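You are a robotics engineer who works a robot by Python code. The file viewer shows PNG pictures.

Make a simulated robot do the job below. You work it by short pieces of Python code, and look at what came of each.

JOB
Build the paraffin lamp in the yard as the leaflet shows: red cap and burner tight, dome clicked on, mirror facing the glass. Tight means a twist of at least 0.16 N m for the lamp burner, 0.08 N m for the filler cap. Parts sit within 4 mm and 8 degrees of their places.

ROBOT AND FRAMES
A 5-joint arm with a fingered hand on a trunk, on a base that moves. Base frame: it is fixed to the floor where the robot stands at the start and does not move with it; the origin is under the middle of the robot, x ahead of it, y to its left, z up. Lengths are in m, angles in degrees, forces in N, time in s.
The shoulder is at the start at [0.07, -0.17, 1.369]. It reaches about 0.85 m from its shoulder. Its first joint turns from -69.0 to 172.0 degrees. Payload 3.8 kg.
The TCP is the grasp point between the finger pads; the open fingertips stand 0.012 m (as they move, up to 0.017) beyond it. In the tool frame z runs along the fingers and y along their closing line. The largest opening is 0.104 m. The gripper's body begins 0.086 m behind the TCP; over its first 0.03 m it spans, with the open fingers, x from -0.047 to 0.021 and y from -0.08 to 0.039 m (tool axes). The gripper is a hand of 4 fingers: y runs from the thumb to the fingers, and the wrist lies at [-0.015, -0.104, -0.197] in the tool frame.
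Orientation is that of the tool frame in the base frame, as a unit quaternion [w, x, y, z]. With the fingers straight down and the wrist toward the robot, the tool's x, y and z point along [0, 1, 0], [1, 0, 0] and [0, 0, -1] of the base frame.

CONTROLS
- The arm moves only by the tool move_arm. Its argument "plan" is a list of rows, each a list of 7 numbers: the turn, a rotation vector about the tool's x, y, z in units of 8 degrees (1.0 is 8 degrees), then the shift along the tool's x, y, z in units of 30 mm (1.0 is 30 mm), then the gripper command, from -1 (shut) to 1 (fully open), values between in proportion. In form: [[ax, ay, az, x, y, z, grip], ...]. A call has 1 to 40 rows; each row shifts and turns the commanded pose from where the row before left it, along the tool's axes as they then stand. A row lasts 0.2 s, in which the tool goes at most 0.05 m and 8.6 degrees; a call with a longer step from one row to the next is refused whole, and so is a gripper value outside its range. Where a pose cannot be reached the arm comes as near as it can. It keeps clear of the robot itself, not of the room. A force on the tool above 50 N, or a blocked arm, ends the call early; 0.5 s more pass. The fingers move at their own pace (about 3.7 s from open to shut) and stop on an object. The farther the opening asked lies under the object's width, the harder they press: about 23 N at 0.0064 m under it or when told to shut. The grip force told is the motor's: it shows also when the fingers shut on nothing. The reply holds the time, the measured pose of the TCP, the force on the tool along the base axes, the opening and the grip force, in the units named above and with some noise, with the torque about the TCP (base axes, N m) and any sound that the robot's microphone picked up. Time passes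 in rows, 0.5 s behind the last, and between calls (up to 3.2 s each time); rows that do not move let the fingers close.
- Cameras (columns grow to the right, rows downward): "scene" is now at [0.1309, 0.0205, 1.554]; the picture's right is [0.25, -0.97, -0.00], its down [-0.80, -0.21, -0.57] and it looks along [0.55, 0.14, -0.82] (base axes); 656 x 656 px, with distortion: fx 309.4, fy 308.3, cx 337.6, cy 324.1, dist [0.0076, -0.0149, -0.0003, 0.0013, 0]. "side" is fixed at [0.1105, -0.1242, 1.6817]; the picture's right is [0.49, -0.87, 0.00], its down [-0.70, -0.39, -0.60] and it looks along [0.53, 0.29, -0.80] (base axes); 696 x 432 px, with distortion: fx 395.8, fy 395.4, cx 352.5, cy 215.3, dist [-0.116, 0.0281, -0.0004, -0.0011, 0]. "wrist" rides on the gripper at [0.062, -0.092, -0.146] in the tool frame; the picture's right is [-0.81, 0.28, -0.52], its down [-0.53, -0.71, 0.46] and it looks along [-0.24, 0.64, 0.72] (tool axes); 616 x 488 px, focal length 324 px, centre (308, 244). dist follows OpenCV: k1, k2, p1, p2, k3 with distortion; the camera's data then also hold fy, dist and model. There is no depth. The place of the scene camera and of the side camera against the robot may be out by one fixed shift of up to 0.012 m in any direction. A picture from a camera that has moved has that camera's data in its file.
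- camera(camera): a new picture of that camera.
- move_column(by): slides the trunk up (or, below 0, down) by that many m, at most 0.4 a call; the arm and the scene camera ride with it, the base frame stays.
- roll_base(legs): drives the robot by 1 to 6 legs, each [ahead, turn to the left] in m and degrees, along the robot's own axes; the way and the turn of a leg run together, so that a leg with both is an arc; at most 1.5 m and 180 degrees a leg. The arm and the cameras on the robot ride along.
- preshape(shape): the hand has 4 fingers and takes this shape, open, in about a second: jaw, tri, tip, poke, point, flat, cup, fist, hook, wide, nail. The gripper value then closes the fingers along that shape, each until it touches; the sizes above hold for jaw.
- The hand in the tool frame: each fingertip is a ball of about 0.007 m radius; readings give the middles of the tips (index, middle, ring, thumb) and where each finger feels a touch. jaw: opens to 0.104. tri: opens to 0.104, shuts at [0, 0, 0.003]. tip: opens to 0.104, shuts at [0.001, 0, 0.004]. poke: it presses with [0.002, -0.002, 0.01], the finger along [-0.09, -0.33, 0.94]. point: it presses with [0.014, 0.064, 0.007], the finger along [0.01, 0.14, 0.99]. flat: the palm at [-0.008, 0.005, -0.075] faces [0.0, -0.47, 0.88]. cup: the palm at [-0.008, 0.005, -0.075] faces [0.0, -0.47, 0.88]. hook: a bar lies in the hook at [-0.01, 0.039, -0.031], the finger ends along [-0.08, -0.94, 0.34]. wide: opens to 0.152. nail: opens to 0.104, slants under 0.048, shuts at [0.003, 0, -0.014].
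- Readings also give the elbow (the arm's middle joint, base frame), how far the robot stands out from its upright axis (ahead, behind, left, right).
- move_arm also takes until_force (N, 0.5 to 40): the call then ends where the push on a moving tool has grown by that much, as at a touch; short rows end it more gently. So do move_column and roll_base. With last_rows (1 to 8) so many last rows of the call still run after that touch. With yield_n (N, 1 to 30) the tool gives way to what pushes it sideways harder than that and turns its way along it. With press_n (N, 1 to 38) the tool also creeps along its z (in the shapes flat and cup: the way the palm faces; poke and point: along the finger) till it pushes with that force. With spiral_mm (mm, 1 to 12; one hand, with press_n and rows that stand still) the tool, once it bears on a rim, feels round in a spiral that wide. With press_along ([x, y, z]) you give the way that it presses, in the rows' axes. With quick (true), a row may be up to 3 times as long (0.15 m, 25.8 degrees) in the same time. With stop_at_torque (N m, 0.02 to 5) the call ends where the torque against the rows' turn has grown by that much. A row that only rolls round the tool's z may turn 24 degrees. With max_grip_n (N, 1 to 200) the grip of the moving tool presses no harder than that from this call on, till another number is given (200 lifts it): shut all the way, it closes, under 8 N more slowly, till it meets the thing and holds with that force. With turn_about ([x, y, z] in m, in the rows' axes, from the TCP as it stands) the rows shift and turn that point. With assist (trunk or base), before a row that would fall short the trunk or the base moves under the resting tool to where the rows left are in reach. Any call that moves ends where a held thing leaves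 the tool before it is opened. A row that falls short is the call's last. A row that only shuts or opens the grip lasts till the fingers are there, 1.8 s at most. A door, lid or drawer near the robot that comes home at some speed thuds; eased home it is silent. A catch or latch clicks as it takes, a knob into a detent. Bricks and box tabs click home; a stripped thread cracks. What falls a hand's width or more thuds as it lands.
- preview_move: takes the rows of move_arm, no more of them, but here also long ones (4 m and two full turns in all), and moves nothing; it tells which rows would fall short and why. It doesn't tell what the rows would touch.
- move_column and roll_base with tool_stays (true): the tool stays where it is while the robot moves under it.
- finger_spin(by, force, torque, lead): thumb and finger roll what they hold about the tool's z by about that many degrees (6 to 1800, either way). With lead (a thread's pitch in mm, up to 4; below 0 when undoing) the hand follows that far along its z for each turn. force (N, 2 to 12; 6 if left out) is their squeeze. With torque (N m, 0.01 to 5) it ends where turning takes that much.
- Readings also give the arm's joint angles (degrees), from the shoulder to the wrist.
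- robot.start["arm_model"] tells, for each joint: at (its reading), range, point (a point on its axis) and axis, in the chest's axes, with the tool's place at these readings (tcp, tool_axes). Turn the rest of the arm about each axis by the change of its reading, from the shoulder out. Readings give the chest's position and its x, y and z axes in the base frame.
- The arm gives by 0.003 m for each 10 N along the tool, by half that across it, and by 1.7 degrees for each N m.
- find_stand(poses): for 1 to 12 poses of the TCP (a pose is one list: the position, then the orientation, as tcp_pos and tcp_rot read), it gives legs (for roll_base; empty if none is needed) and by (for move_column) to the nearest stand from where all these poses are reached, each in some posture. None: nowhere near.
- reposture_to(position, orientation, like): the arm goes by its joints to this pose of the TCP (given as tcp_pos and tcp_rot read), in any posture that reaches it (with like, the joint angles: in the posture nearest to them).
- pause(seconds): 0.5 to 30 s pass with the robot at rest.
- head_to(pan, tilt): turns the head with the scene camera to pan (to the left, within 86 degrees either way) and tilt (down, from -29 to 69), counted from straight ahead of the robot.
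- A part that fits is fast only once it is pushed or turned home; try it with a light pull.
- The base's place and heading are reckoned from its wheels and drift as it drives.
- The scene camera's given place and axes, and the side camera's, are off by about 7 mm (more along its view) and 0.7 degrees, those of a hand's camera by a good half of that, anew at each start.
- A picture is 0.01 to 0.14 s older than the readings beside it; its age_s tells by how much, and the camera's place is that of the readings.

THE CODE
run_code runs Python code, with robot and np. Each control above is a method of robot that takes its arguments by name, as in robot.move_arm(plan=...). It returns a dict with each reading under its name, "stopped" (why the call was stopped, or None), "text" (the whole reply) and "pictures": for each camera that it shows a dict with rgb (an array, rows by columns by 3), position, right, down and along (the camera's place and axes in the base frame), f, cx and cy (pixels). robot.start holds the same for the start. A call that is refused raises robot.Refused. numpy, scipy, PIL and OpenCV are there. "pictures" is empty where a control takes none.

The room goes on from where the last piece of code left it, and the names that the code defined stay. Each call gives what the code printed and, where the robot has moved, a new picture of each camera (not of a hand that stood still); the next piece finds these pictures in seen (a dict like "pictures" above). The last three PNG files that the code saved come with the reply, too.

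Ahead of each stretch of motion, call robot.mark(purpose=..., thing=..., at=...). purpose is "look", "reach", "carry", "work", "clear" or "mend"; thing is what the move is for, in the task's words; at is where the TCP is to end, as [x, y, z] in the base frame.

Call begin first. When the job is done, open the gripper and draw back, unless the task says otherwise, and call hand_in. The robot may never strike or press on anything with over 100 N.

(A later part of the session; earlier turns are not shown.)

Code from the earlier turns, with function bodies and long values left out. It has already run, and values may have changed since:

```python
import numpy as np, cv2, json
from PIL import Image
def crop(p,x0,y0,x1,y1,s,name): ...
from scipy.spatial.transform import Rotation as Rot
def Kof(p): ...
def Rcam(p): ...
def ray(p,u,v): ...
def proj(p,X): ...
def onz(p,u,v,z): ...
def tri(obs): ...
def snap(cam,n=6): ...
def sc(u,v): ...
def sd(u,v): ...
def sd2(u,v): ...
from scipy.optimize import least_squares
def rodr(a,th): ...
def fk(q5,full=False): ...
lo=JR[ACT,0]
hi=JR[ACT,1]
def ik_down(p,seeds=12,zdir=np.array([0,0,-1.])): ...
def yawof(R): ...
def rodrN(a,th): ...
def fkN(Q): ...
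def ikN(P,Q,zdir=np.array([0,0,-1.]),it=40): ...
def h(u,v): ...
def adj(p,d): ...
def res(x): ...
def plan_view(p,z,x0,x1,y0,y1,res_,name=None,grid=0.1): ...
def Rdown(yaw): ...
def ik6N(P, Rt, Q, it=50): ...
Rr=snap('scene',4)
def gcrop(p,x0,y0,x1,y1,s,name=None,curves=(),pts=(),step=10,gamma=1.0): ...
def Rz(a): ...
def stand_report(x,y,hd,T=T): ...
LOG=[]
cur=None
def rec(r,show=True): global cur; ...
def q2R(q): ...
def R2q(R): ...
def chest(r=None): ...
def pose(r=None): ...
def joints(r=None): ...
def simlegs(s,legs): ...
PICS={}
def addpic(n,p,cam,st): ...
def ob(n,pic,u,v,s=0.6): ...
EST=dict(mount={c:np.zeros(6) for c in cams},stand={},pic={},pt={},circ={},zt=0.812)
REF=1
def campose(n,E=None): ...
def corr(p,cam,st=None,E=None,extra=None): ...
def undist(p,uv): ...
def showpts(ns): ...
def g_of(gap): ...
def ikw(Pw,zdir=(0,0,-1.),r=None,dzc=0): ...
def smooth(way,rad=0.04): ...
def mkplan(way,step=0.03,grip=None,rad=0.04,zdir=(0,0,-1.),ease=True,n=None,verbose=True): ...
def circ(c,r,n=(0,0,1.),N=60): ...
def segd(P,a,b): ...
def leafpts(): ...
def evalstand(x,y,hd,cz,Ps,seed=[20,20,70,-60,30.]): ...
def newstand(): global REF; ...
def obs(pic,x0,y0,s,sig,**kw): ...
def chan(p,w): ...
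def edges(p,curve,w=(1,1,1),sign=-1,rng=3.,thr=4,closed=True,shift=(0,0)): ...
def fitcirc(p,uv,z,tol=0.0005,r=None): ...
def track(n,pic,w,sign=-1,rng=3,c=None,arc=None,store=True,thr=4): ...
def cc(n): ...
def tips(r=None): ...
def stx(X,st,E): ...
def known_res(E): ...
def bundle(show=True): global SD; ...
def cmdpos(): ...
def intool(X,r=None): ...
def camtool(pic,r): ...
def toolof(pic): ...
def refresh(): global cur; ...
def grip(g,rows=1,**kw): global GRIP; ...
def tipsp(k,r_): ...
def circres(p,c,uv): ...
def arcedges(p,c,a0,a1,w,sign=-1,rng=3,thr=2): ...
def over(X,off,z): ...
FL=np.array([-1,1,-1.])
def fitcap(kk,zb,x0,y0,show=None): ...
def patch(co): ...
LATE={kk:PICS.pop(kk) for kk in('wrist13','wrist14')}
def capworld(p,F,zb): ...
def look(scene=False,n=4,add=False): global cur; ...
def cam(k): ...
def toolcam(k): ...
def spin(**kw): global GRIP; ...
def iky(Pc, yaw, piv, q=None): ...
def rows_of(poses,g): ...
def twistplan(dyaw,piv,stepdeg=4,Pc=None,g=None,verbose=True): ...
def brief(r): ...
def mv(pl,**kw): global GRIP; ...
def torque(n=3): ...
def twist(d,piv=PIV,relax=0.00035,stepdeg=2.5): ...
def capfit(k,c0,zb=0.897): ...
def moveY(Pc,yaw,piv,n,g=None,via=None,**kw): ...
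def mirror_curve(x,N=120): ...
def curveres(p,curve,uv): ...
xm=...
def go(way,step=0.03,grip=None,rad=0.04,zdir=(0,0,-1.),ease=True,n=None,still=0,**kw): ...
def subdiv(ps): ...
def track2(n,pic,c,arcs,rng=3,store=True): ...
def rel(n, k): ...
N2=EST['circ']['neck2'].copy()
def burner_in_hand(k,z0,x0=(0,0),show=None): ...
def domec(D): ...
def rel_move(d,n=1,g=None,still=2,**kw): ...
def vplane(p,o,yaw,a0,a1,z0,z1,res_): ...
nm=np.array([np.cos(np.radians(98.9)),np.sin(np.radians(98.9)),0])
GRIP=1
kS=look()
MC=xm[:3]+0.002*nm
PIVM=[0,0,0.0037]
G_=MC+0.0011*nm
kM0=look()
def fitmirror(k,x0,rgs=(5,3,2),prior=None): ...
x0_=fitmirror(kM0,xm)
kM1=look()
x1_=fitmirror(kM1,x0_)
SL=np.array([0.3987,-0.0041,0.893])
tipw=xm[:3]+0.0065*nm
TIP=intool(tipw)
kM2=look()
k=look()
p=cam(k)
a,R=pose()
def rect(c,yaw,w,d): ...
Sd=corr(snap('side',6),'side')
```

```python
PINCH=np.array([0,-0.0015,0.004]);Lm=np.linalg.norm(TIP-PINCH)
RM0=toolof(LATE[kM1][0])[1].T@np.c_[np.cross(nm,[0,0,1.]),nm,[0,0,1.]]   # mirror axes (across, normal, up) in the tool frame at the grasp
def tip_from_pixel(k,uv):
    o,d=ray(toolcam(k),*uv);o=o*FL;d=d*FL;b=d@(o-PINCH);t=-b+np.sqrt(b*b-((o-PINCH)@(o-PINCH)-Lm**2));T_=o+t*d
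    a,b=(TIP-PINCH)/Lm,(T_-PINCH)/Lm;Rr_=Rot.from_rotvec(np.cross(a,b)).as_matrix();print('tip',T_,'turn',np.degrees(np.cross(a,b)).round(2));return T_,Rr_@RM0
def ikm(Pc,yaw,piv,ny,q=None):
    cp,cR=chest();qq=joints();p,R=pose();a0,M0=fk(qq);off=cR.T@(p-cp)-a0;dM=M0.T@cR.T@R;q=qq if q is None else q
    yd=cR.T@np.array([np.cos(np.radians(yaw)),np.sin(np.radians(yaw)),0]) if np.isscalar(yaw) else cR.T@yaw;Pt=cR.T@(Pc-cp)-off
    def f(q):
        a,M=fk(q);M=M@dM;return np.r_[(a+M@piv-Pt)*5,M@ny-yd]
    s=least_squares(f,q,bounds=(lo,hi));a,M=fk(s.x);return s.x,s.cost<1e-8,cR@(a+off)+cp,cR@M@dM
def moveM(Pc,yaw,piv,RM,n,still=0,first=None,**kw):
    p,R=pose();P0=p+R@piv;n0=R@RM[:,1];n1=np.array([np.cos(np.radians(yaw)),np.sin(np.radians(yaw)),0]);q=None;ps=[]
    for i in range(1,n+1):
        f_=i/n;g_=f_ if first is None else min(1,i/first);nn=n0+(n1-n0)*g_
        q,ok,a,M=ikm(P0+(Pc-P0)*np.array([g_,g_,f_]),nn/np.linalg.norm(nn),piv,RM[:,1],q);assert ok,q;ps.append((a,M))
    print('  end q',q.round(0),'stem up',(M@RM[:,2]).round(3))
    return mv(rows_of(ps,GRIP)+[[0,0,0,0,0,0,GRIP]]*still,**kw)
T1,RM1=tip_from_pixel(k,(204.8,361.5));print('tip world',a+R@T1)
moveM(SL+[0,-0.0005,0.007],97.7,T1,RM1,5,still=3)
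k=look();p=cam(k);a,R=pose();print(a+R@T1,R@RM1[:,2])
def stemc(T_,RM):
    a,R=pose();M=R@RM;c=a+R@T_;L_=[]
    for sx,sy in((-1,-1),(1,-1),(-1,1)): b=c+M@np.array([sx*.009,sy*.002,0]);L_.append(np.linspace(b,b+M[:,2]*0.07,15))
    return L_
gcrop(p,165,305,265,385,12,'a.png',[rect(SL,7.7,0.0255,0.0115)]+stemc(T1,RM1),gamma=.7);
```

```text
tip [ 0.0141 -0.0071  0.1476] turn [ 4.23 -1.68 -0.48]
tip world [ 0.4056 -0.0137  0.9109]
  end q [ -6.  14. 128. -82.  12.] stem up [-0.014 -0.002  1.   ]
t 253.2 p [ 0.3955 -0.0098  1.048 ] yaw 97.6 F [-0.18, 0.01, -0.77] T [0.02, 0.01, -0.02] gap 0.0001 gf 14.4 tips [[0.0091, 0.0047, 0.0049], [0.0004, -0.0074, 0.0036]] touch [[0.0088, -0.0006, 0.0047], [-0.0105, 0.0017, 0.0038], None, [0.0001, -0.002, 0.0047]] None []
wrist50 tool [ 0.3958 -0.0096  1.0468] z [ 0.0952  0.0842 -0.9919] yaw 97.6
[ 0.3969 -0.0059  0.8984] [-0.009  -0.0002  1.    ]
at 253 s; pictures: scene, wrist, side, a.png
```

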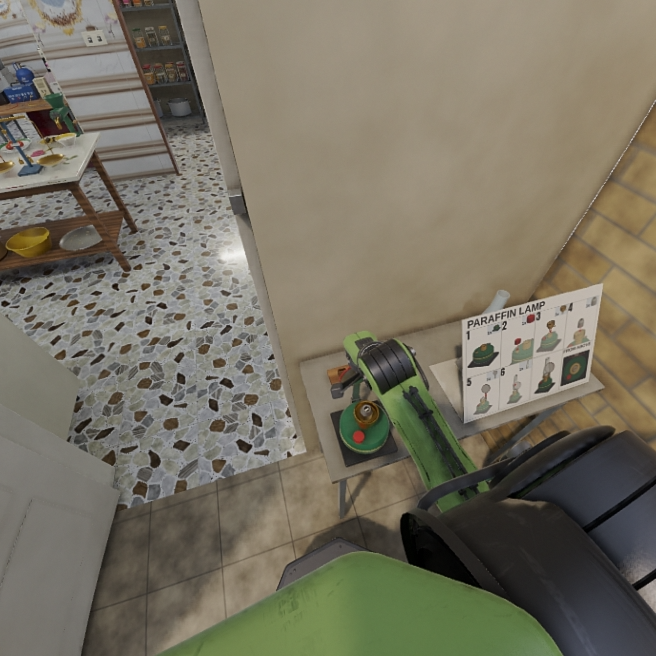

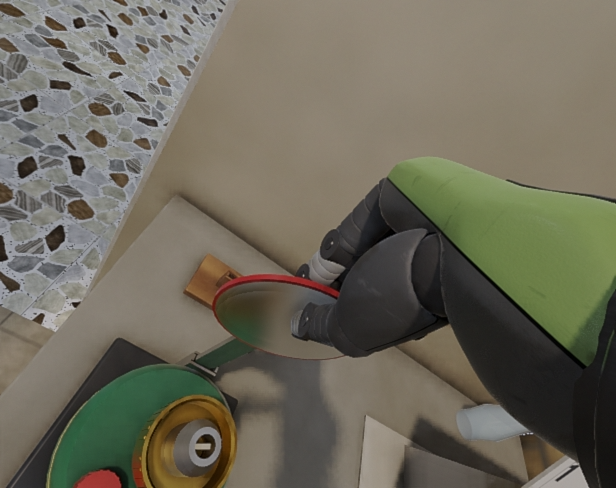

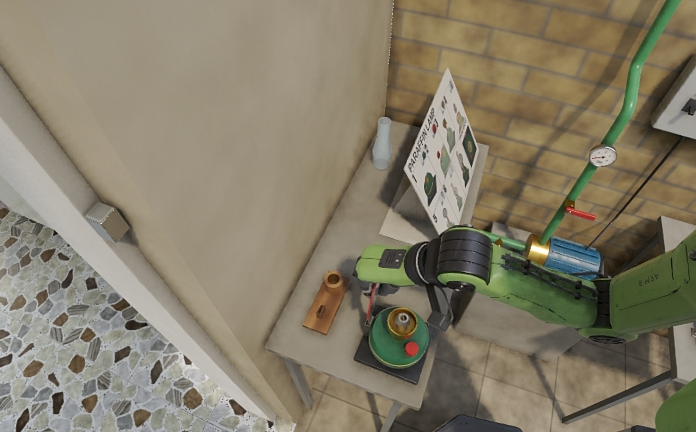

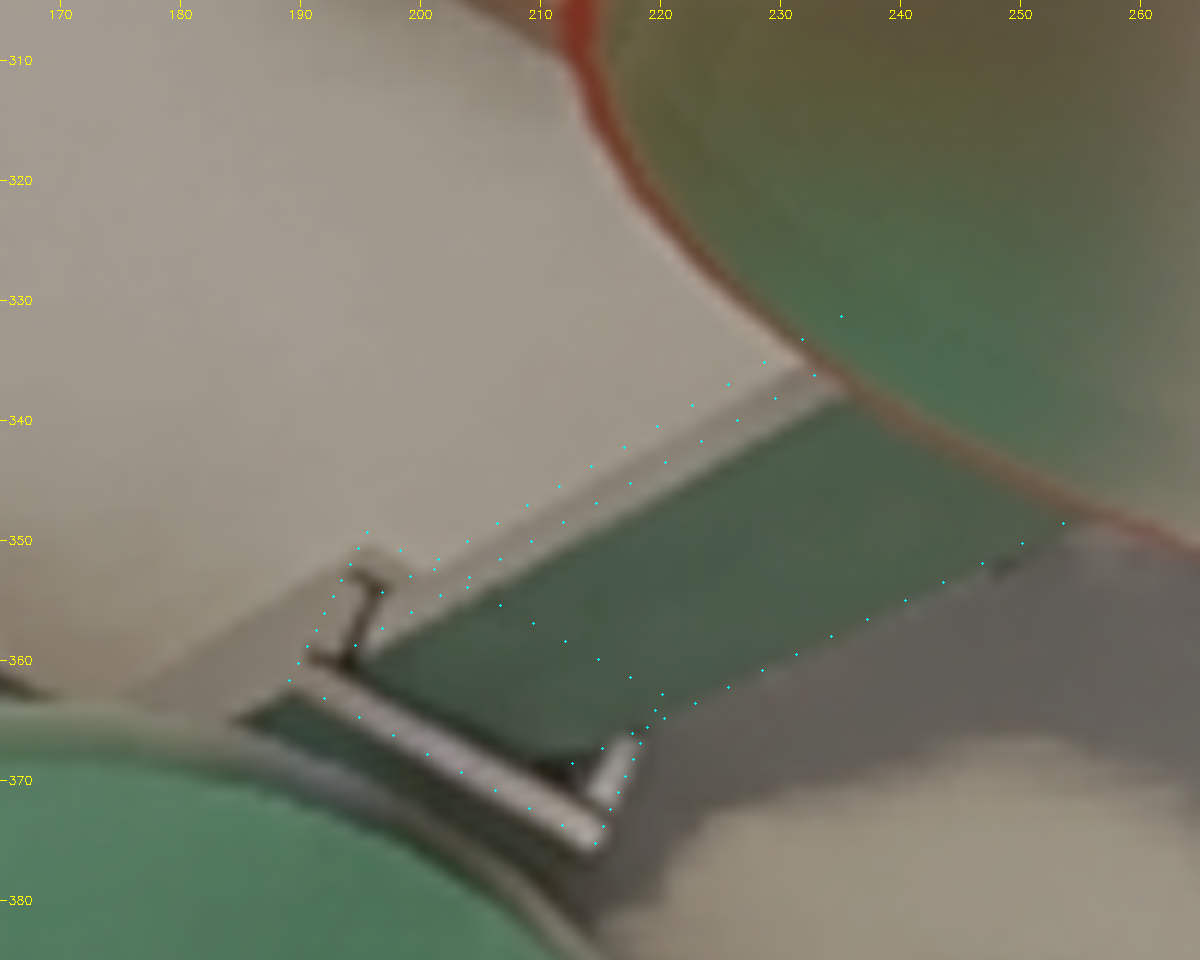

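```python
moveM(SL+[-0.0002,-0.0002,-0.003],97.7,T1,RM1,6,first=2,until_force=1.5)
k=look();p=cam(k);a,R=pose();print(a+R@T1,R@RM1[:,2])
gcrop(p,165,305,265,385,10,'a.png',[rect(SL,7.7,0.0255,0.0115)]+stemc(T1,RM1),gamma=.7);
```

```text
end q [ -7.  14. 126. -80.  12.] stem up [-0.012 -0.002  1.   ]
t 255.2 p [ 0.3993 -0.0071  1.0406] yaw 98.0 F [-0.6, -0.4, -0.4] T [-0.02, -0.01, -0.02] gap 0.0001 gf 13.8 tips [[0.0091, 0.0047, 0.0049], [0.0004, -0.0074, 0.0036]] touch [[0.0095, -0.0001, 0.0052], [-0.0101, 0.0025, 0.0038], None, [0.0001, -0.0025, 0.0039]] stopped in row 6: the force on the tool changed by as much as was asked; the commanded pose now lies on the row's line, as far along as the tool got []
wrist51 tool [ 0.3979 -0.0079  1.04  ] z [ 0.1     0.088  -0.9911] yaw 98.0
[ 0.3998 -0.0038  0.8917] [-0.0144 -0.0035  0.9999]
at 255 s; pictures: scene, wrist, side, a.png
```

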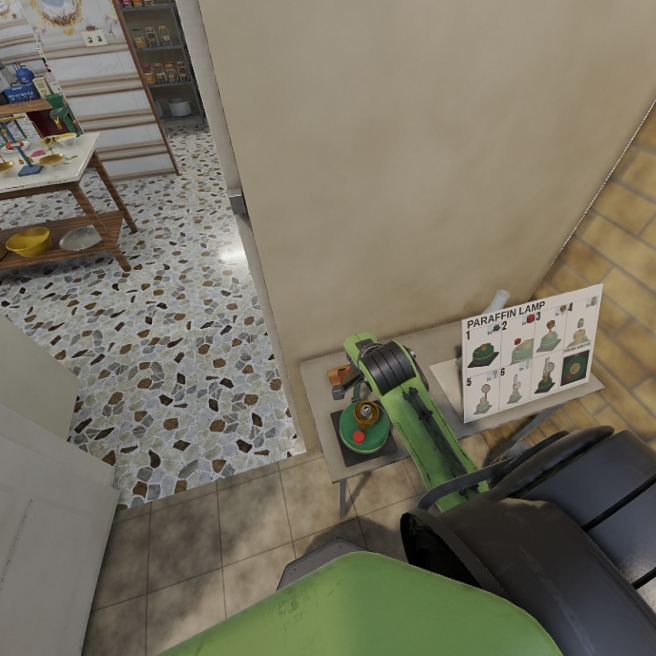

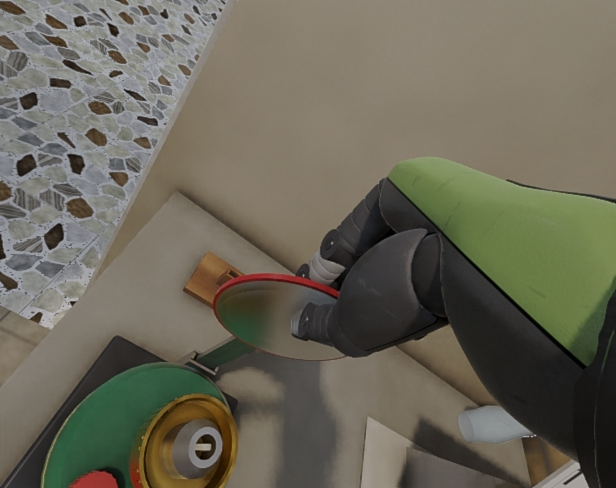

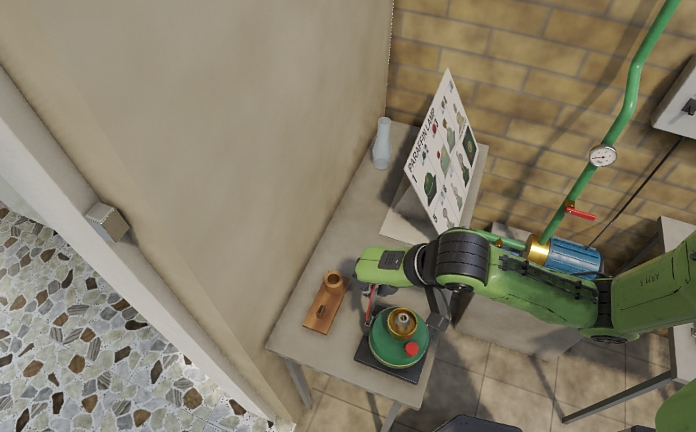

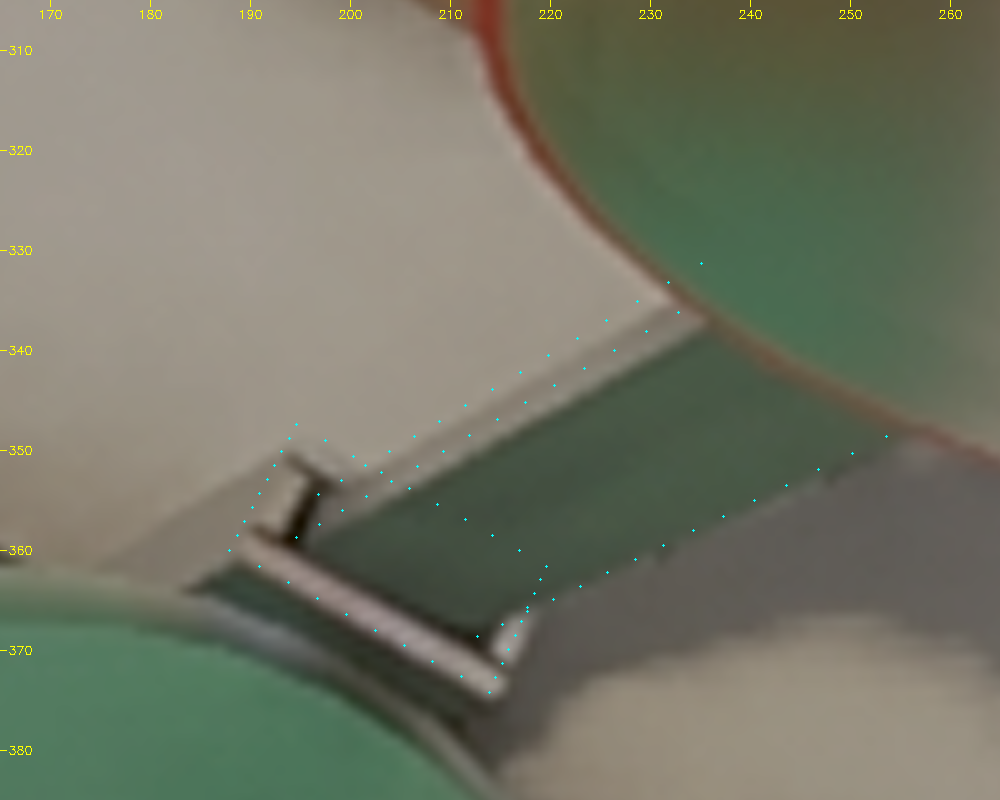

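```python
t0=a+R@T1
moveM(np.array([t0[0]-0.001,t0[1]-0.0004,0.88]),97.7,T1,RM1,8,first=1,until_force=3)
k=look();p=cam(k);a,R=pose();print(a+R@T1,R@RM1[:,2])
gcrop(p,165,305,265,385,10,'a.png',[rect(SL,7.7,0.0255,0.0115)]+stemc(T1,RM1),gamma=.7);
```

```text
end q [ -7.  14. 125. -78.  13.] stem up [-0.008 -0.001  1.   ]
t 257.7 p [ 0.3964 -0.0072  1.0284] yaw 98.3 F [0.1, 0.0, -0.2] T [0.03, -0.01, -0.06] gap 0.0001 gf 13.9 tips [[0.0091, 0.0047, 0.0049], [0.0004, -0.0074, 0.0036]] touch [[0.0091, 0.0007, 0.0048], [-0.0103, 0.0023, 0.0046], None, [0.0001, -0.0019, 0.0034]] None []
wrist52 tool [ 0.3961 -0.0067  1.0284] z [ 0.0929  0.0863 -0.9919] yaw 98.2
[ 0.397  -0.0029  0.8801] [-0.0075 -0.0015  1.    ]
at 258 s; pictures: scene, wrist, side, a.png
```

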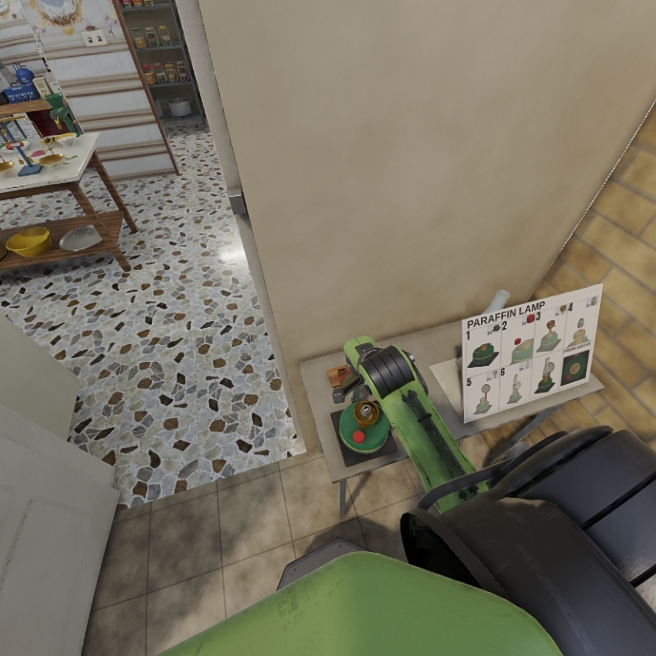

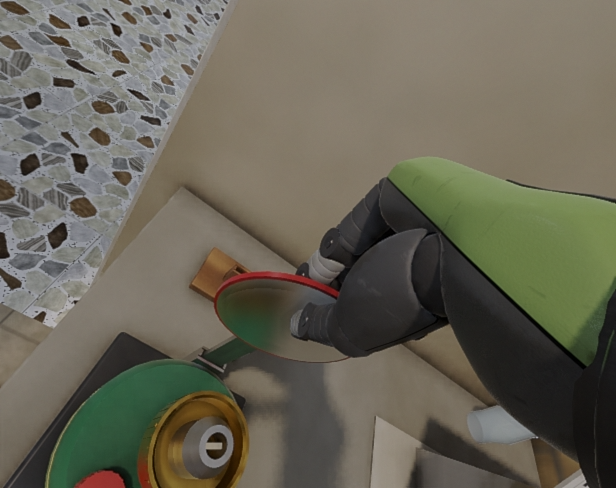

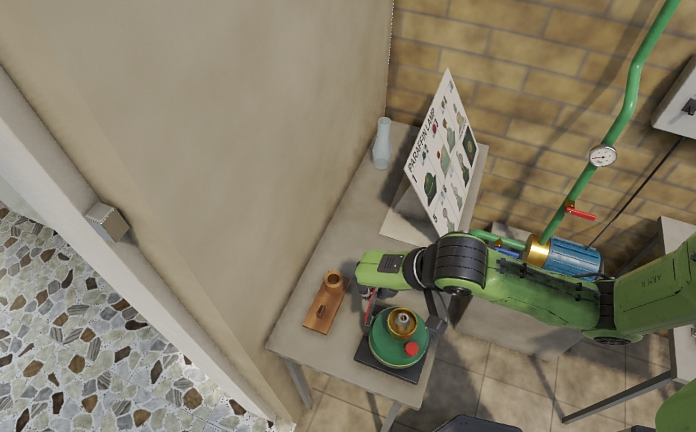

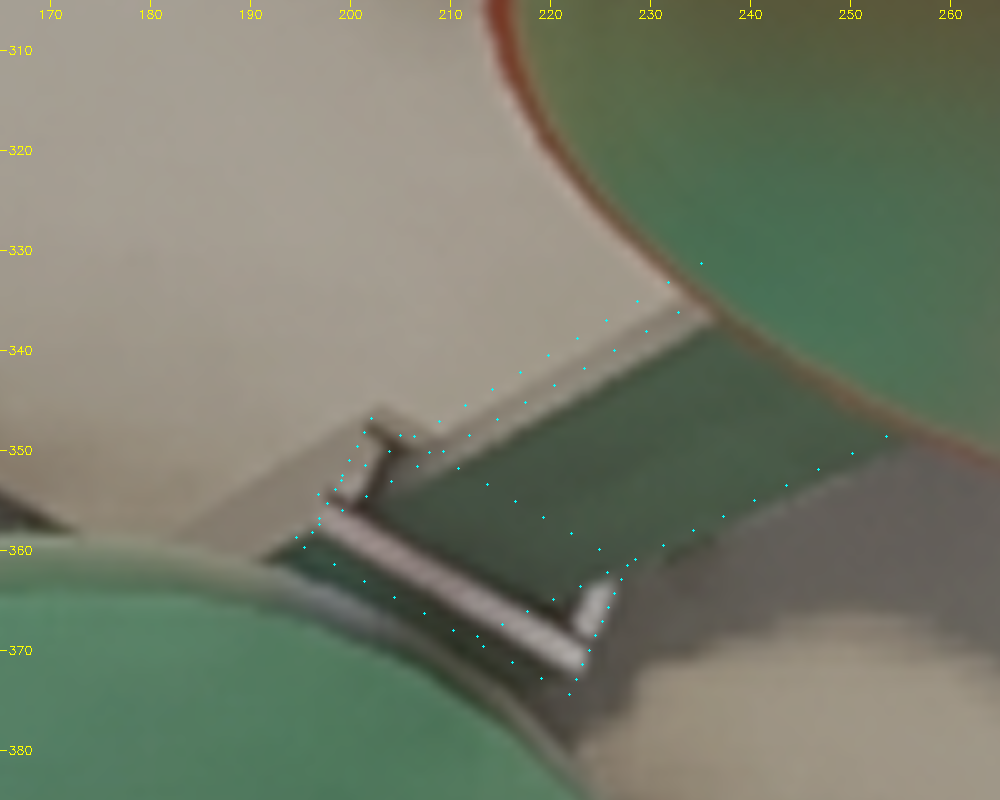

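```python
t0=a+R@T1
r=moveM(np.array([t0[0]+0.0005,t0[1]-0.0003,0.852]),98.0,T1,RM1,12,until_force=6,still=2,last_rows=2);print(r['text'].split('head pan')[1],[k_ for k_ in r if k_.startswith('a touch')])
k=look();p=cam(k);a,R=pose();print(a+R@T1,R@RM1[:,2])
gcrop(p,165,260,365,400,6,'a.png',[rect(SL,7.7,0.0255,0.0115),rect(SL-[0,0,.03],7.7,0.0255,0.0115)],gamma=.7,step=20);
```

```text
end q [ -9.  14. 120. -71.  13.] stem up [0.003 0.    1.   ]
t 261.2 p [ 0.3978 -0.0062  1.0068] yaw 98.0 F [0.1, 0.44, 1.11] T [0.03, 0.0, -0.07] gap 0.0001 gf 13.9 tips [[0.0096, 0.0046, 0.0048], [0.0004, -0.0074, 0.0036]] touch [[0.01, 0.0018, 0.005], [-0.0094, 0.0009, 0.0034], None, [0.0002, -0.0014, 0.0041]] None []
, tilt: [-25.0, 50.0] ['a touch in row 13; it went on from row 14']
wrist53 tool [ 0.3977 -0.0069  1.0071] z [ 0.0798  0.0923 -0.9925] yaw 98.0
[ 0.3966 -0.0022  0.8588] [ 0.0058 -0.0077  1.    ]
at 261 s; pictures: scene, wrist, side, a.png
```

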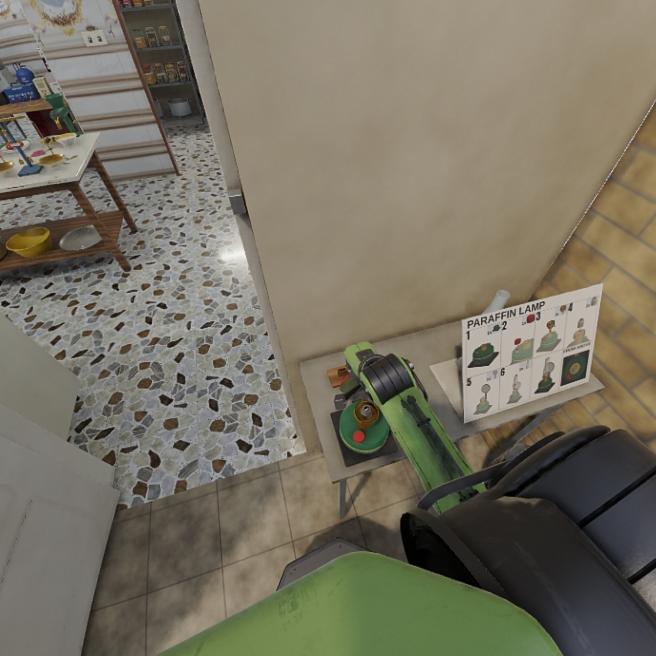

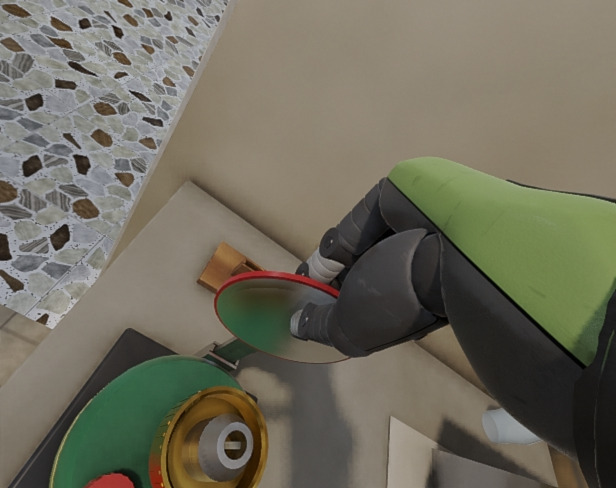

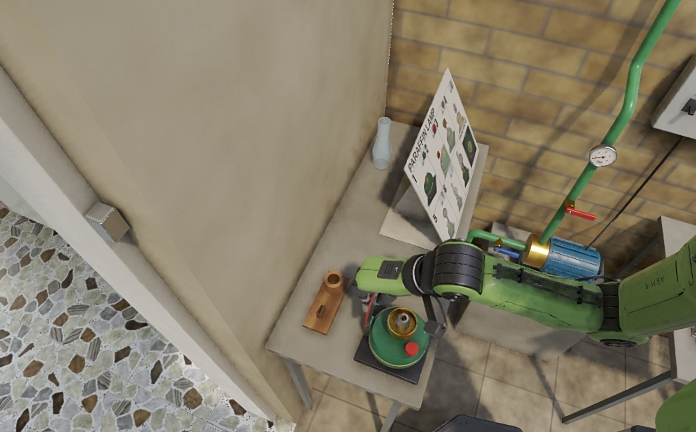

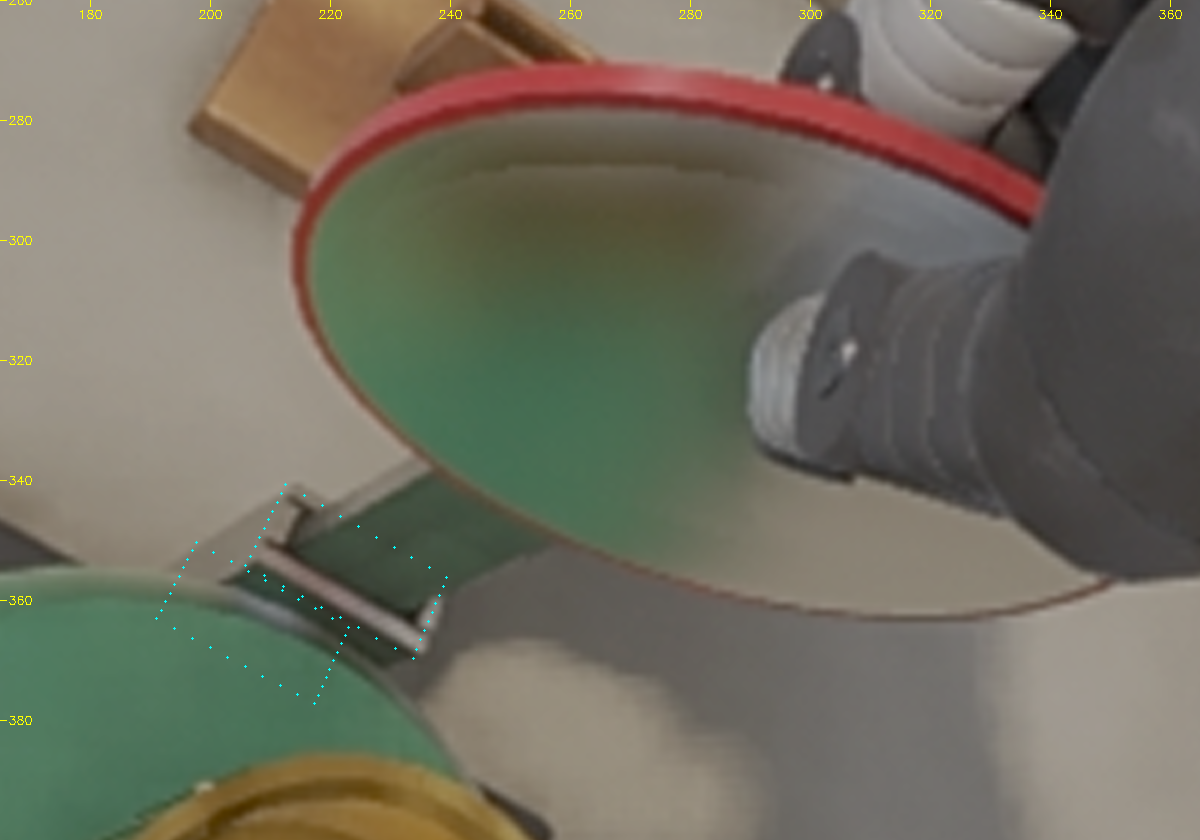

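```python
robot.mark(purpose='clear',thing='mirror',at=[0.355,-0.095,1.06])
xA=fitmirror(k,np.r_[a+R@T1+[0,0,0.127]-0.0065*nm,xm[3],98,0],prior=lambda y:[(y[2]-0.986)/0.001])
mv([[0,0,0,0,0,0,g_of(0.03)]]*2)
k=look();xB=fitmirror(k,xA,prior=lambda y:[(y[2]-0.986)/0.001])
p0=pose()[0]
go([p0+[0,0,0.052],[0.362,-0.088,1.062]],step=0.02,rad=0.012)
kL=look();xC=fitmirror(kL,xB,prior=lambda y:[(y[2]-0.986)/0.001])
Sc=snap('scene',5);addpic('sceneG',Sc,'scene',REF)
print('other table corner',tri([(corr(Rr,'scene',0),242.5,250),(campose('wrist0'),413,364.5)]),onz(corr(Rr,'scene',0),242.5,250,0.82))
print('its leg',onz(campose('scene0'),527,443,0),'our leg',onz(campose('scene0'),382.5,493,0),onz(campose('scene4'),343,516,0))
showpts('gauge blkTL blkTR glasstop leafTL leafTR');PICS.pop('sceneG')
gt=EST['pt']['glasstop']
def glassc(c,H=0.165): return [circ([c[0],c[1],c[2]+z],r) for z,r in((0,.025),(0.045,.031),(H,.018))]
cv_=glassc([gt[0],gt[1],0.82],gt[2]-0.82)
Image.fromarray(np.hstack([gcrop(campose('side0'),362,108,402,178,10,None,cv_),gcrop(campose('scene0'),322,200,362,270,10,None,cv_),gcrop(campose('wrist49'),435,370,535,470,7,None,cv_)])).save('a.png')
```

```text
mirror [  0.3987  -0.0116   0.9891   0.0436 101.0863   0.4248] 106 0.11
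t 263.4 p [ 0.3979 -0.0067  1.0068] yaw 98.0 F [0.28, 0.27, 0.46] T [0.02, 0.01, -0.01] gap 0.03 gf 0.1 tips [[0.0084, 0.0211, 0.0032], [0.0002, -0.0231, 0.0033]] touch None None []
wrist54 tool [ 0.3976 -0.0072  1.0067] z [ 0.0803  0.0912 -0.9926] yaw 98.1
mirror [  0.3984  -0.0148   0.9922   0.0436 100.5898   1.0297] 101 0.1
rows 9 end q [-13.   7. 140. -90.  11.] yaw 98.2
t 265.6 p [ 0.3621 -0.0861  1.0626] yaw 98.3 F [1.3, -1.5, 0.5] T [-0.01, -0.03, 0.02] gap 0.03 gf 0.1 tips [[0.0084, 0.0211, 0.0032], [0.0002, -0.0231, 0.0033]] touch None None []
   err mm [0.1 1.9 0.6] z axis [ 0.002   0.0001 -1.    ] []
wrist55 tool [ 0.3618 -0.0876  1.062 ] z [ 0.0012  0.0002 -1.    ] yaw 98.2
mirror [ 0.3985 -0.0101  0.986   0.0436 99.9789 -0.6824] 73 0.11
other table corner (array([ 0.7165, -0.7605,  0.6833]), [0.0034, 0.0034]) [ 0.6144 -0.6551  0.82  ]
its leg [ 0.7304 -0.7534  0.    ] our leg [ 0.3319 -0.1292  0.    ] [ 0.349  -0.1481  0.    ]
  gauge [ 1.0098 -0.3387  1.0212] [4.7 2.  2. ]
  blkTL [ 0.8906 -0.2118  0.4274] [ 8.4  2.2 12.1]
  blkTR [ 0.9605 -0.6468  0.4316] [27.4 18.7 35.4]
  glasstop [0.8854 0.2137 0.9847] [3.8 3.  3.4]
  leafTL [0.6534 0.0587 1.0873] [2.  1.7 2.4]
  leafTR [1.0682 0.1186 1.0864] [5.2 2.9 3.2]
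Traceback (most recent call last):
  File "code77", line 16, in <module>
    Image.fromarray(np.hstack([gcrop(campose('side0'),362,108,402,178,10,None,cv_),gcrop(campose('scene0'),322,200,362,270,10,None,cv_),gcrop(campose('wrist49'),435,370,535,470,7,None,cv_)])).save('a.png')
                                                                                                                                              ~~~~~~~^^^^^^^^^^^
  File "code13", line 23, in campose
    E=E or EST;p,cam,st=PICS[n];return corr(p,cam,st,E,E['pic'].get(n))
                        ~~~~^^^
KeyError: 'wrist49'
at 266 s; pictures: scene, wrist, side
```

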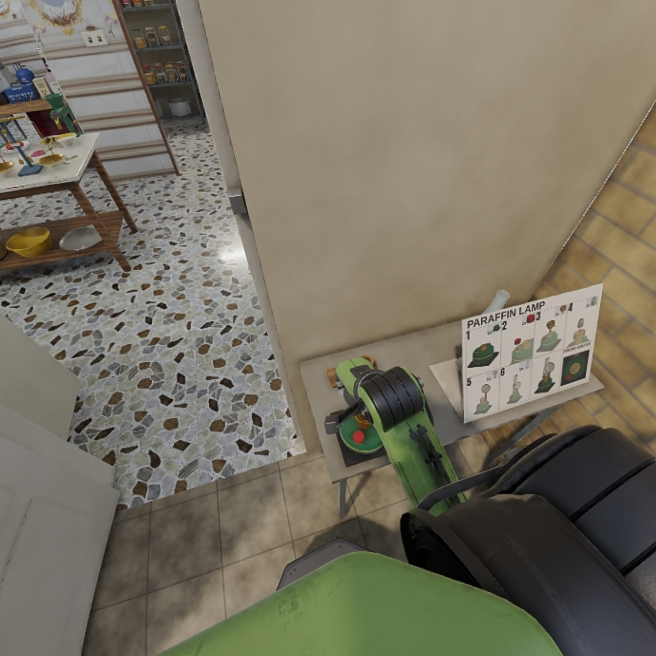

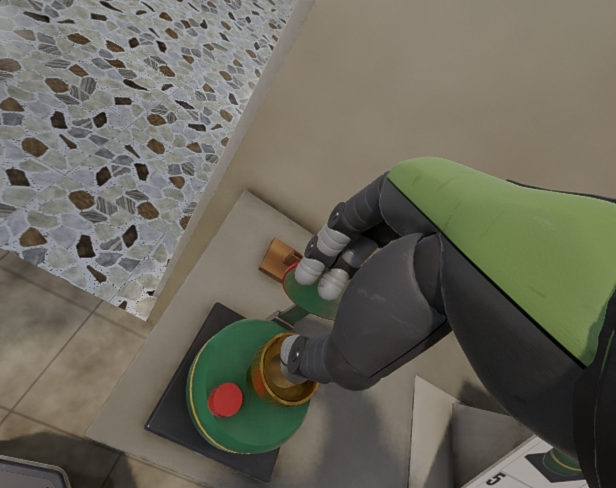

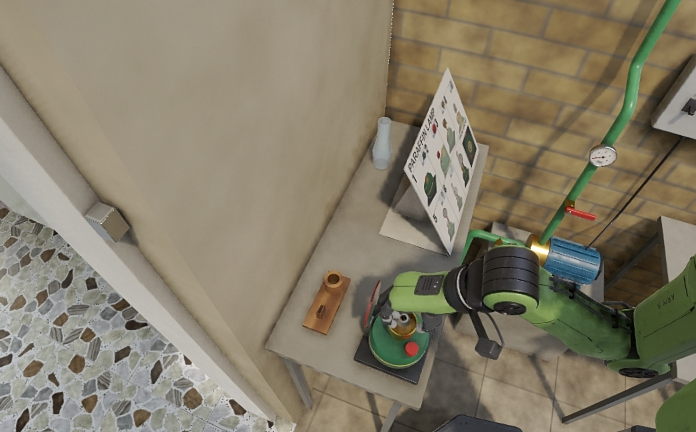

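```python
sc=snap('scene',6); sd=snap('side',6)
LATE['sceneG0']=(sc,'scene',REF); LATE['sideG0']=(sd,'side',0)
G=np.array([0.885,0.214,0.82])
ims=[]
for k in ['sceneG0','sideG0','wrist49']:
    p=cam(k); uv=proj(p,G+[0,0,0.08])[0]; print(k,uv,p['position'])
    im=gcrop(p,uv[0]-50,uv[1]-50,uv[0]+50,uv[1]+50,5,None,curves=glassc(G))
    im2=gcrop(p,uv[0]-50,uv[1]-50,uv[0]+50,uv[1]+50,5,None)
    ims.append(np.vstack([im[:495,:495],im2[:495,:495]]))
Image.fromarray(np.hstack(ims)).save('g0.png')
Image.fromarray(sc['rgb']).save('sc.png');Image.fromarray(sd['rgb']).save('sd.png')
print(list(PICS.keys()), list(LATE.keys()))
print(EST['stand'], EST['pt'])
```

```text
sceneG0 [492.3457 313.0016] [ 0.2939 -0.3621  1.6357]
sideG0 [382.4304 144.1648] [ 0.1011 -0.1327  1.6846]
wrist49 [493.6025 414.3908] [ 0.3296 -0.1078  1.1925]
['scene0', 'side0', 'wrist0', 'wrist1', 'wrist2', 'scene2', 'wrist3', 'wrist4', 'scene4', 'wrist5', 'scene5', 'wrist6', 'wrist7', 'wrist9', 'wrist8', 'wrist10', 'wrist11', 'wrist12', 'wrist26', 'wrist25', 'wrist29'] ['wrist13', 'wrist14', 'wrist15', 'wrist16', 'wrist17', 'wrist18', 'wrist19', 'wrist20', 'wrist21', 'wrist22', 'wrist23', 'wrist24', 'wrist25', 'wrist26', 'wrist27', 'wrist28', 'wrist29', 'wrist30', 'wrist31', 'wrist32', 'wrist33', 'wrist34', 'wrist35', 'wrist36', 'wrist37', 'wrist38', 'wrist39', 'wrist40', 'wrist41', 'wrist42', 'wrist43', 'wrist44', 'wrist45', 'wrist46', 'wrist47', 'wrist48', 'wrist49', 'wrist50', 'wrist51', 'wrist52', 'wrist53', 'wrist54', 'wrist55', 'sceneG0', 'sideG0']
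{0: array([-0.0152,  0.0014,  0.9848]), 1: array([ 0.0007,  0.0003, -0.0588])} {'gauge': array([ 1.0098, -0.3387,  1.0212]), 'valve': array([ 1.0053, -0.3445,  0.8135]), 'valveend': array([ 1.0031, -0.4148,  0.8248]), 'box': array([ 1.17  , -0.4391,  1.0527]), 'tabFR': array([ 1.1362, -0.0509,  0.8196]), 'leafBL': array([ 0.6789, -0.09  ,  0.8257]), 'blkTL': array([ 0.8906, -0.2118,  0.4274]), 'blkTR': array([ 0.9605, -0.6468,  0.4316]), 'blkBR': array([ 0.9551, -0.6637, -0.0145]), 'blkBL': array([ 0.8859, -0.2168, -0.    ]), 't1': array([ 0.7531, -0.4004, -0.    ]), 't2': array([ 0.7979, -0.6963,  0.    ]), 'tabNR': array([ 0.3099, -0.1755,  0.8194]), 'tabNL': array([0.2575, 0.1784, 0.8199]), 'leafbaseNL': array([0.6507, 0.0994, 0.8231]), 'neck': array([ 0.3985, -0.0706,  0.9219]), 'fill': array([ 0.3735, -0.106 ,  0.9058]), 'slot': array([ 0.394 , -0.0032,  0.8932]), 'cap': array([0.6544, 0.1879, 0.8268]), 'dome': array([0.5868, 0.158 , 0.8534]), 'glasstop': array([0.8854, 0.2137, 0.9847]), 'leafTL': array([0.6534, 0.0587, 1.0873]), 'leafTR': array([1.0682, 0.1186, 1.0864]), 'plateNL': array([ 0.3253, -0.0019,  0.8324]), 'plateFL': array([0.4642, 0.0095, 0.827 ]), 'woodNL': array([0.3388, 0.1324, 0.8282]), 'woodNR': array([0.3473, 0.0749, 0.8246]), 'woodFR': array([0.495 , 0.0966, 0.8301]), 'burner': array([0.4561, 0.1192, 0.8998]), 'mirror': array([0.3816, 0.1021, 0.9585]), 'plateNR': array([ 0.3362, -0.1434,  0.8346]), 'plateFR': array([ 0.4713, -0.1337,  0.8349])}
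at 266 s; pictures: g0.png, sc.png, sd.png
```

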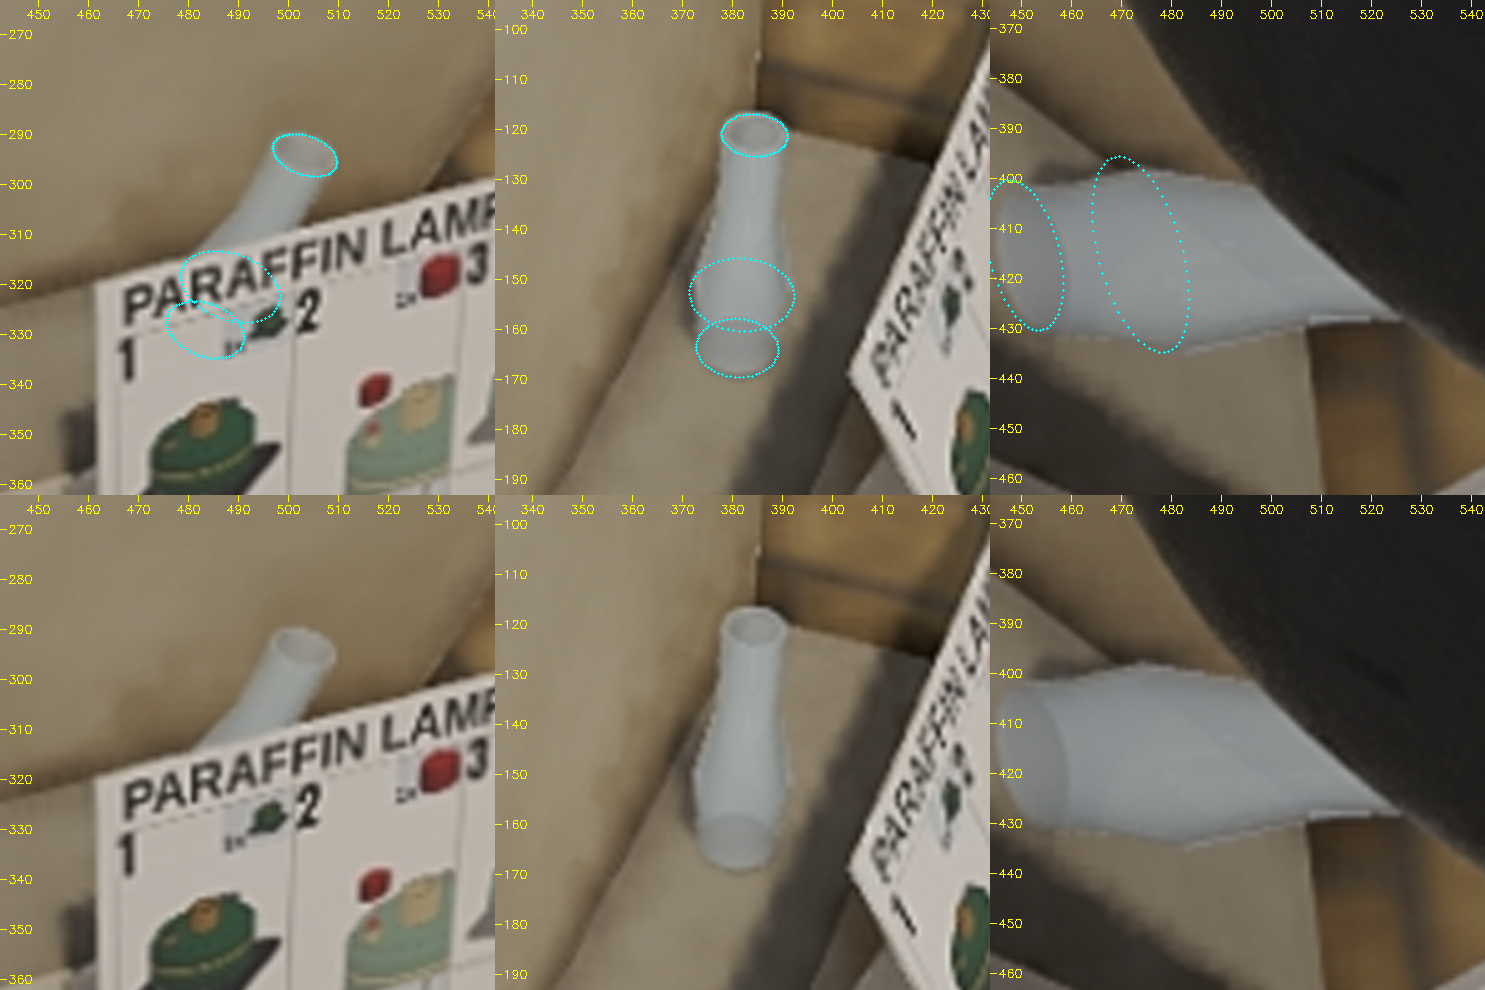

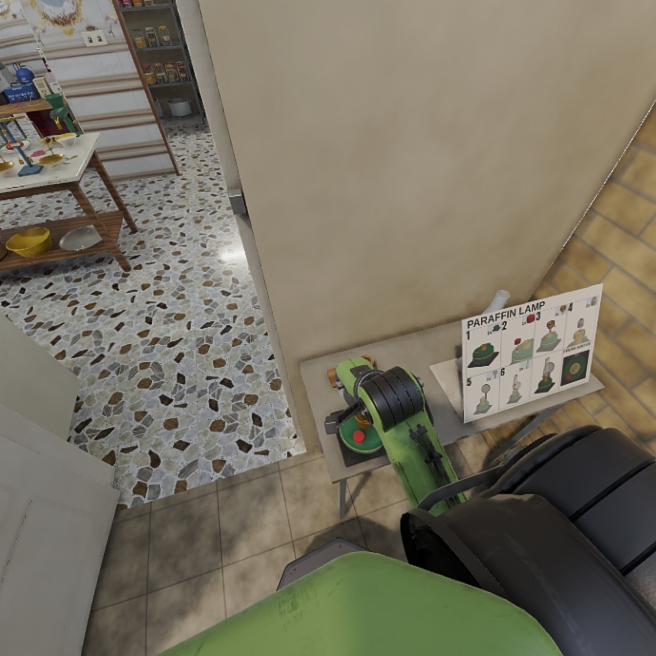

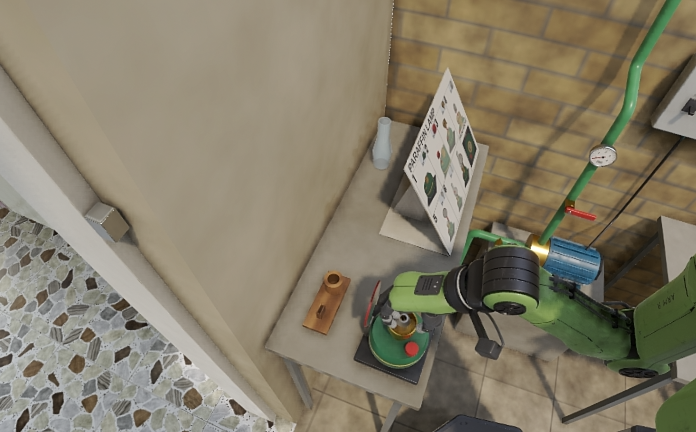

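```python
PROF=[(0,.0235),(0.012,.0235),(0.049,.029),(0.105,.0175),(0.165,.0175)]
def glassc(c,prof=None): return [circ([c[0],c[1],c[2]+z],r) for z,r in (prof or PROF)]
ims=[]
for k in ['sideG0','wrist49']:
    p=cam(k); uv=proj(p,G+[0,0,0.08])[0]; w=35 if k[0]=='s' else 70; s=700/(2*w)
    im=gcrop(p,uv[0]-w,uv[1]-w,uv[0]+w,uv[1]+w,s,None,curves=glassc(G),gamma=0.8)
    ims.append(im[:695,:695])
Image.fromarray(np.hstack(ims)).save('g0.png')
LP=leafpts()
print(lo,hi)
print(robot.start['arm_model'])
print(cur['text'])
```

```text
[ -66.  -23.    2. -115. -172.] [170. 147. 144. 115. 172.]
{'at': [-53.0, 129.22, 0.0, 112.41, 0.0, -22.41, 129.21], 'range': [[-66.0, 170.0], [-23.0, 147.0], [0.0, 0.0], [2.0, 144.0], [0.0, 0.0], [-115.0, 115.0], [-172.0, 172.0]], 'point': [[0.0699, -0.1001, 0.0001], [0.0699, -0.1692, 0.0001], [0.1214, -0.2481, 0.0389], [0.2592, -0.4323, 0.1057], [0.3128, -0.4267, 0.027], [0.383, -0.3698, -0.1433], [0.4161, -0.3698, -0.1872]], 'axis': [[0.0, -1.0, 0.0002], [-0.6019, 0.0002, 0.7986], [0.0, 0.0, 0.0], [0.6187, 0.6324, 0.4661], [0.0, 0.0, 0.0], [0.6187, 0.6324, 0.4661], [0.6018, -0.0001, -0.7986]], 'slides': [False, False, False, False, False, False, False], 'tcp': [0.4874, -0.3549, -0.3406], 'tool_axes': [[-0.0001, 1.0, -0.0003], [1.0, 0.0001, 0.0], [0.0, -0.0003, -1.0]]}
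t: 265.6
tcp_pos: [0.3621, -0.0861, 1.0626]
tcp_rot: [0.001, -0.072, 0.997, 0.0]
wrist_force: [1.3, -1.5, 0.5]
ft_torque: [-0.01, -0.03, 0.02]
finger_gap: 0.03
gripper_force: 0.1
shape: tri
fingertips: [[0.0084, 0.0211, 0.0032], [-0.0089, 0.0222, 0.0044], [-0.0242, -0.0063, -0.0559], [0.0002, -0.0231, 0.0033]]
joint angles: [-13.2, 6.8, 0.0, 140.1, 0.0, -90.3, 10.9]
elbow: [0.4803, -0.4176, 1.1152]
joints allow a turn about the tool's z of: [0.0, 0.0]
trunk travel left (down, up): [-0.902, 0.038]
robot x, y, heading: [0.2846, -0.4967, 105.3]
stands out: [0.43, 0.272, 0.309, 0.309]
chest position: [0.2832, -0.4932, 1.4495]
chest axes: [[-0.2648, 0.9643, 0.0001], [-0.9643, -0.2648, 0.0001], [0.0001, 0.0, 1.0]]
head pan, tilt: [-25.0, 50.0]
at 266 s; pictures: g0.png
```

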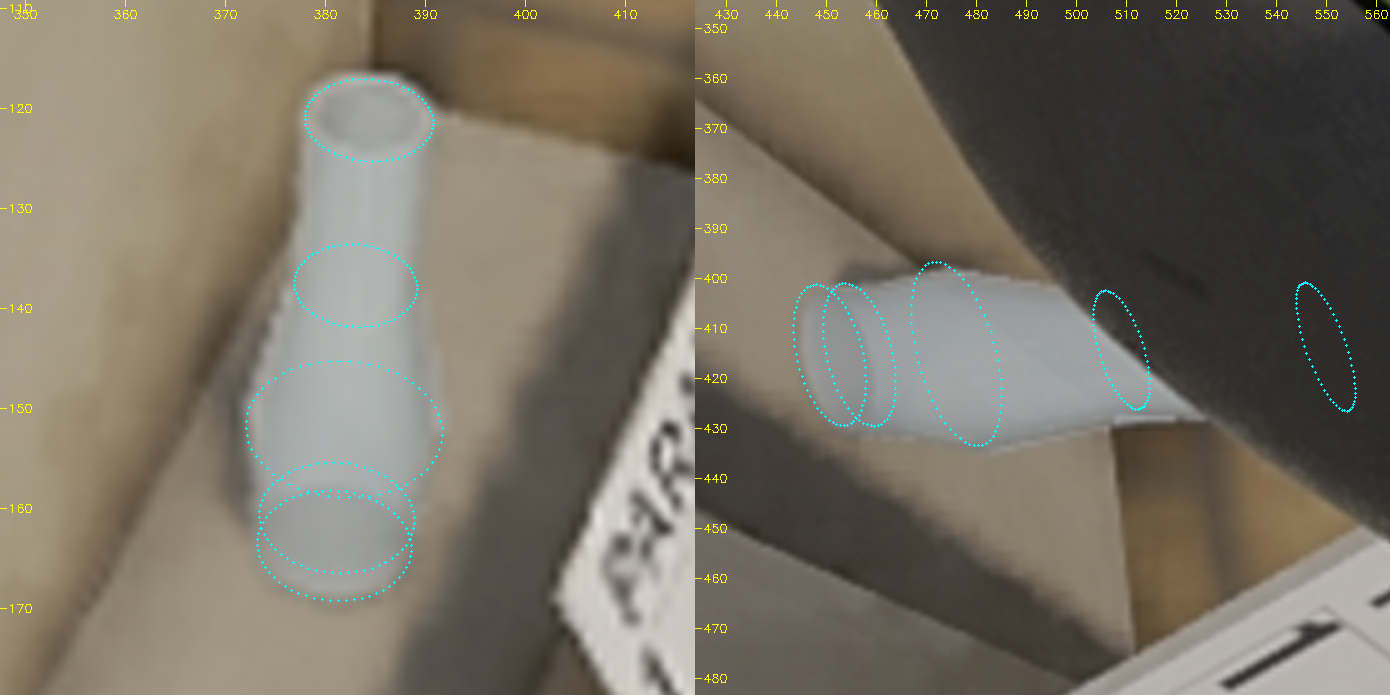

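```python
last=None
for r in LOG:
    b=r.get('robot x, y, heading')
    if b!=last: print(r['t'],b,r.get('stands out'),r['stopped']); last=b
a=gcrop(cam('sceneG0'),250,440,450,620,5,None,gamma=0.7,step=20)
b=gcrop(cam('sideG0'),340,332,540,432,5,None,gamma=0.7,step=20)
Image.fromarray(np.vstack([a,b])).save('g0.png')
```

```text
0.0 [-0.0015, -0.0017, -0.1] [0.564, 0.272, 0.309, 0.509] None
23.8 [0.2814, -0.4949, 98.3] [0.522, 0.272, 0.309, 0.309] None
24.9 [0.2846, -0.4966, 105.3] [0.522, 0.272, 0.309, 0.309] None
25.8 [0.2847, -0.4967, 105.2] [0.516, 0.272, 0.309, 0.309] None
28.1 [0.2847, -0.4967, 105.3] [0.533, 0.272, 0.309, 0.416] None
60.5 [0.2846, -0.4967, 105.3] [0.396, 0.272, 0.309, 0.309] None
89.1 [0.2846, -0.4966, 105.3] [0.397, 0.272, 0.309, 0.309] None
90.0 [0.2846, -0.4967, 105.3] [0.394, 0.272, 0.309, 0.309] None
91.9 [0.2846, -0.4967, 105.2] [0.396, 0.272, 0.309, 0.309] None
92.7 [0.2846, -0.4967, 105.3] [0.396, 0.272, 0.309, 0.309] None
113.5 [0.2846, -0.4967, 105.2] [0.391, 0.272, 0.309, 0.309] stopped in row 5: the held thing left the tool; the commanded pose is now the measured one
114.1 [0.2846, -0.4967, 105.3] [0.392, 0.272, 0.309, 0.309] None
116.4 [0.2846, -0.4967, 105.2] [0.39, 0.272, 0.309, 0.309] stopped in row 3: the held thing left the tool; the commanded pose is now the measured one
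117.4 [0.2846, -0.4967, 105.3] [0.423, 0.272, 0.309, 0.309] None
at 266 s; pictures: g0.png
```

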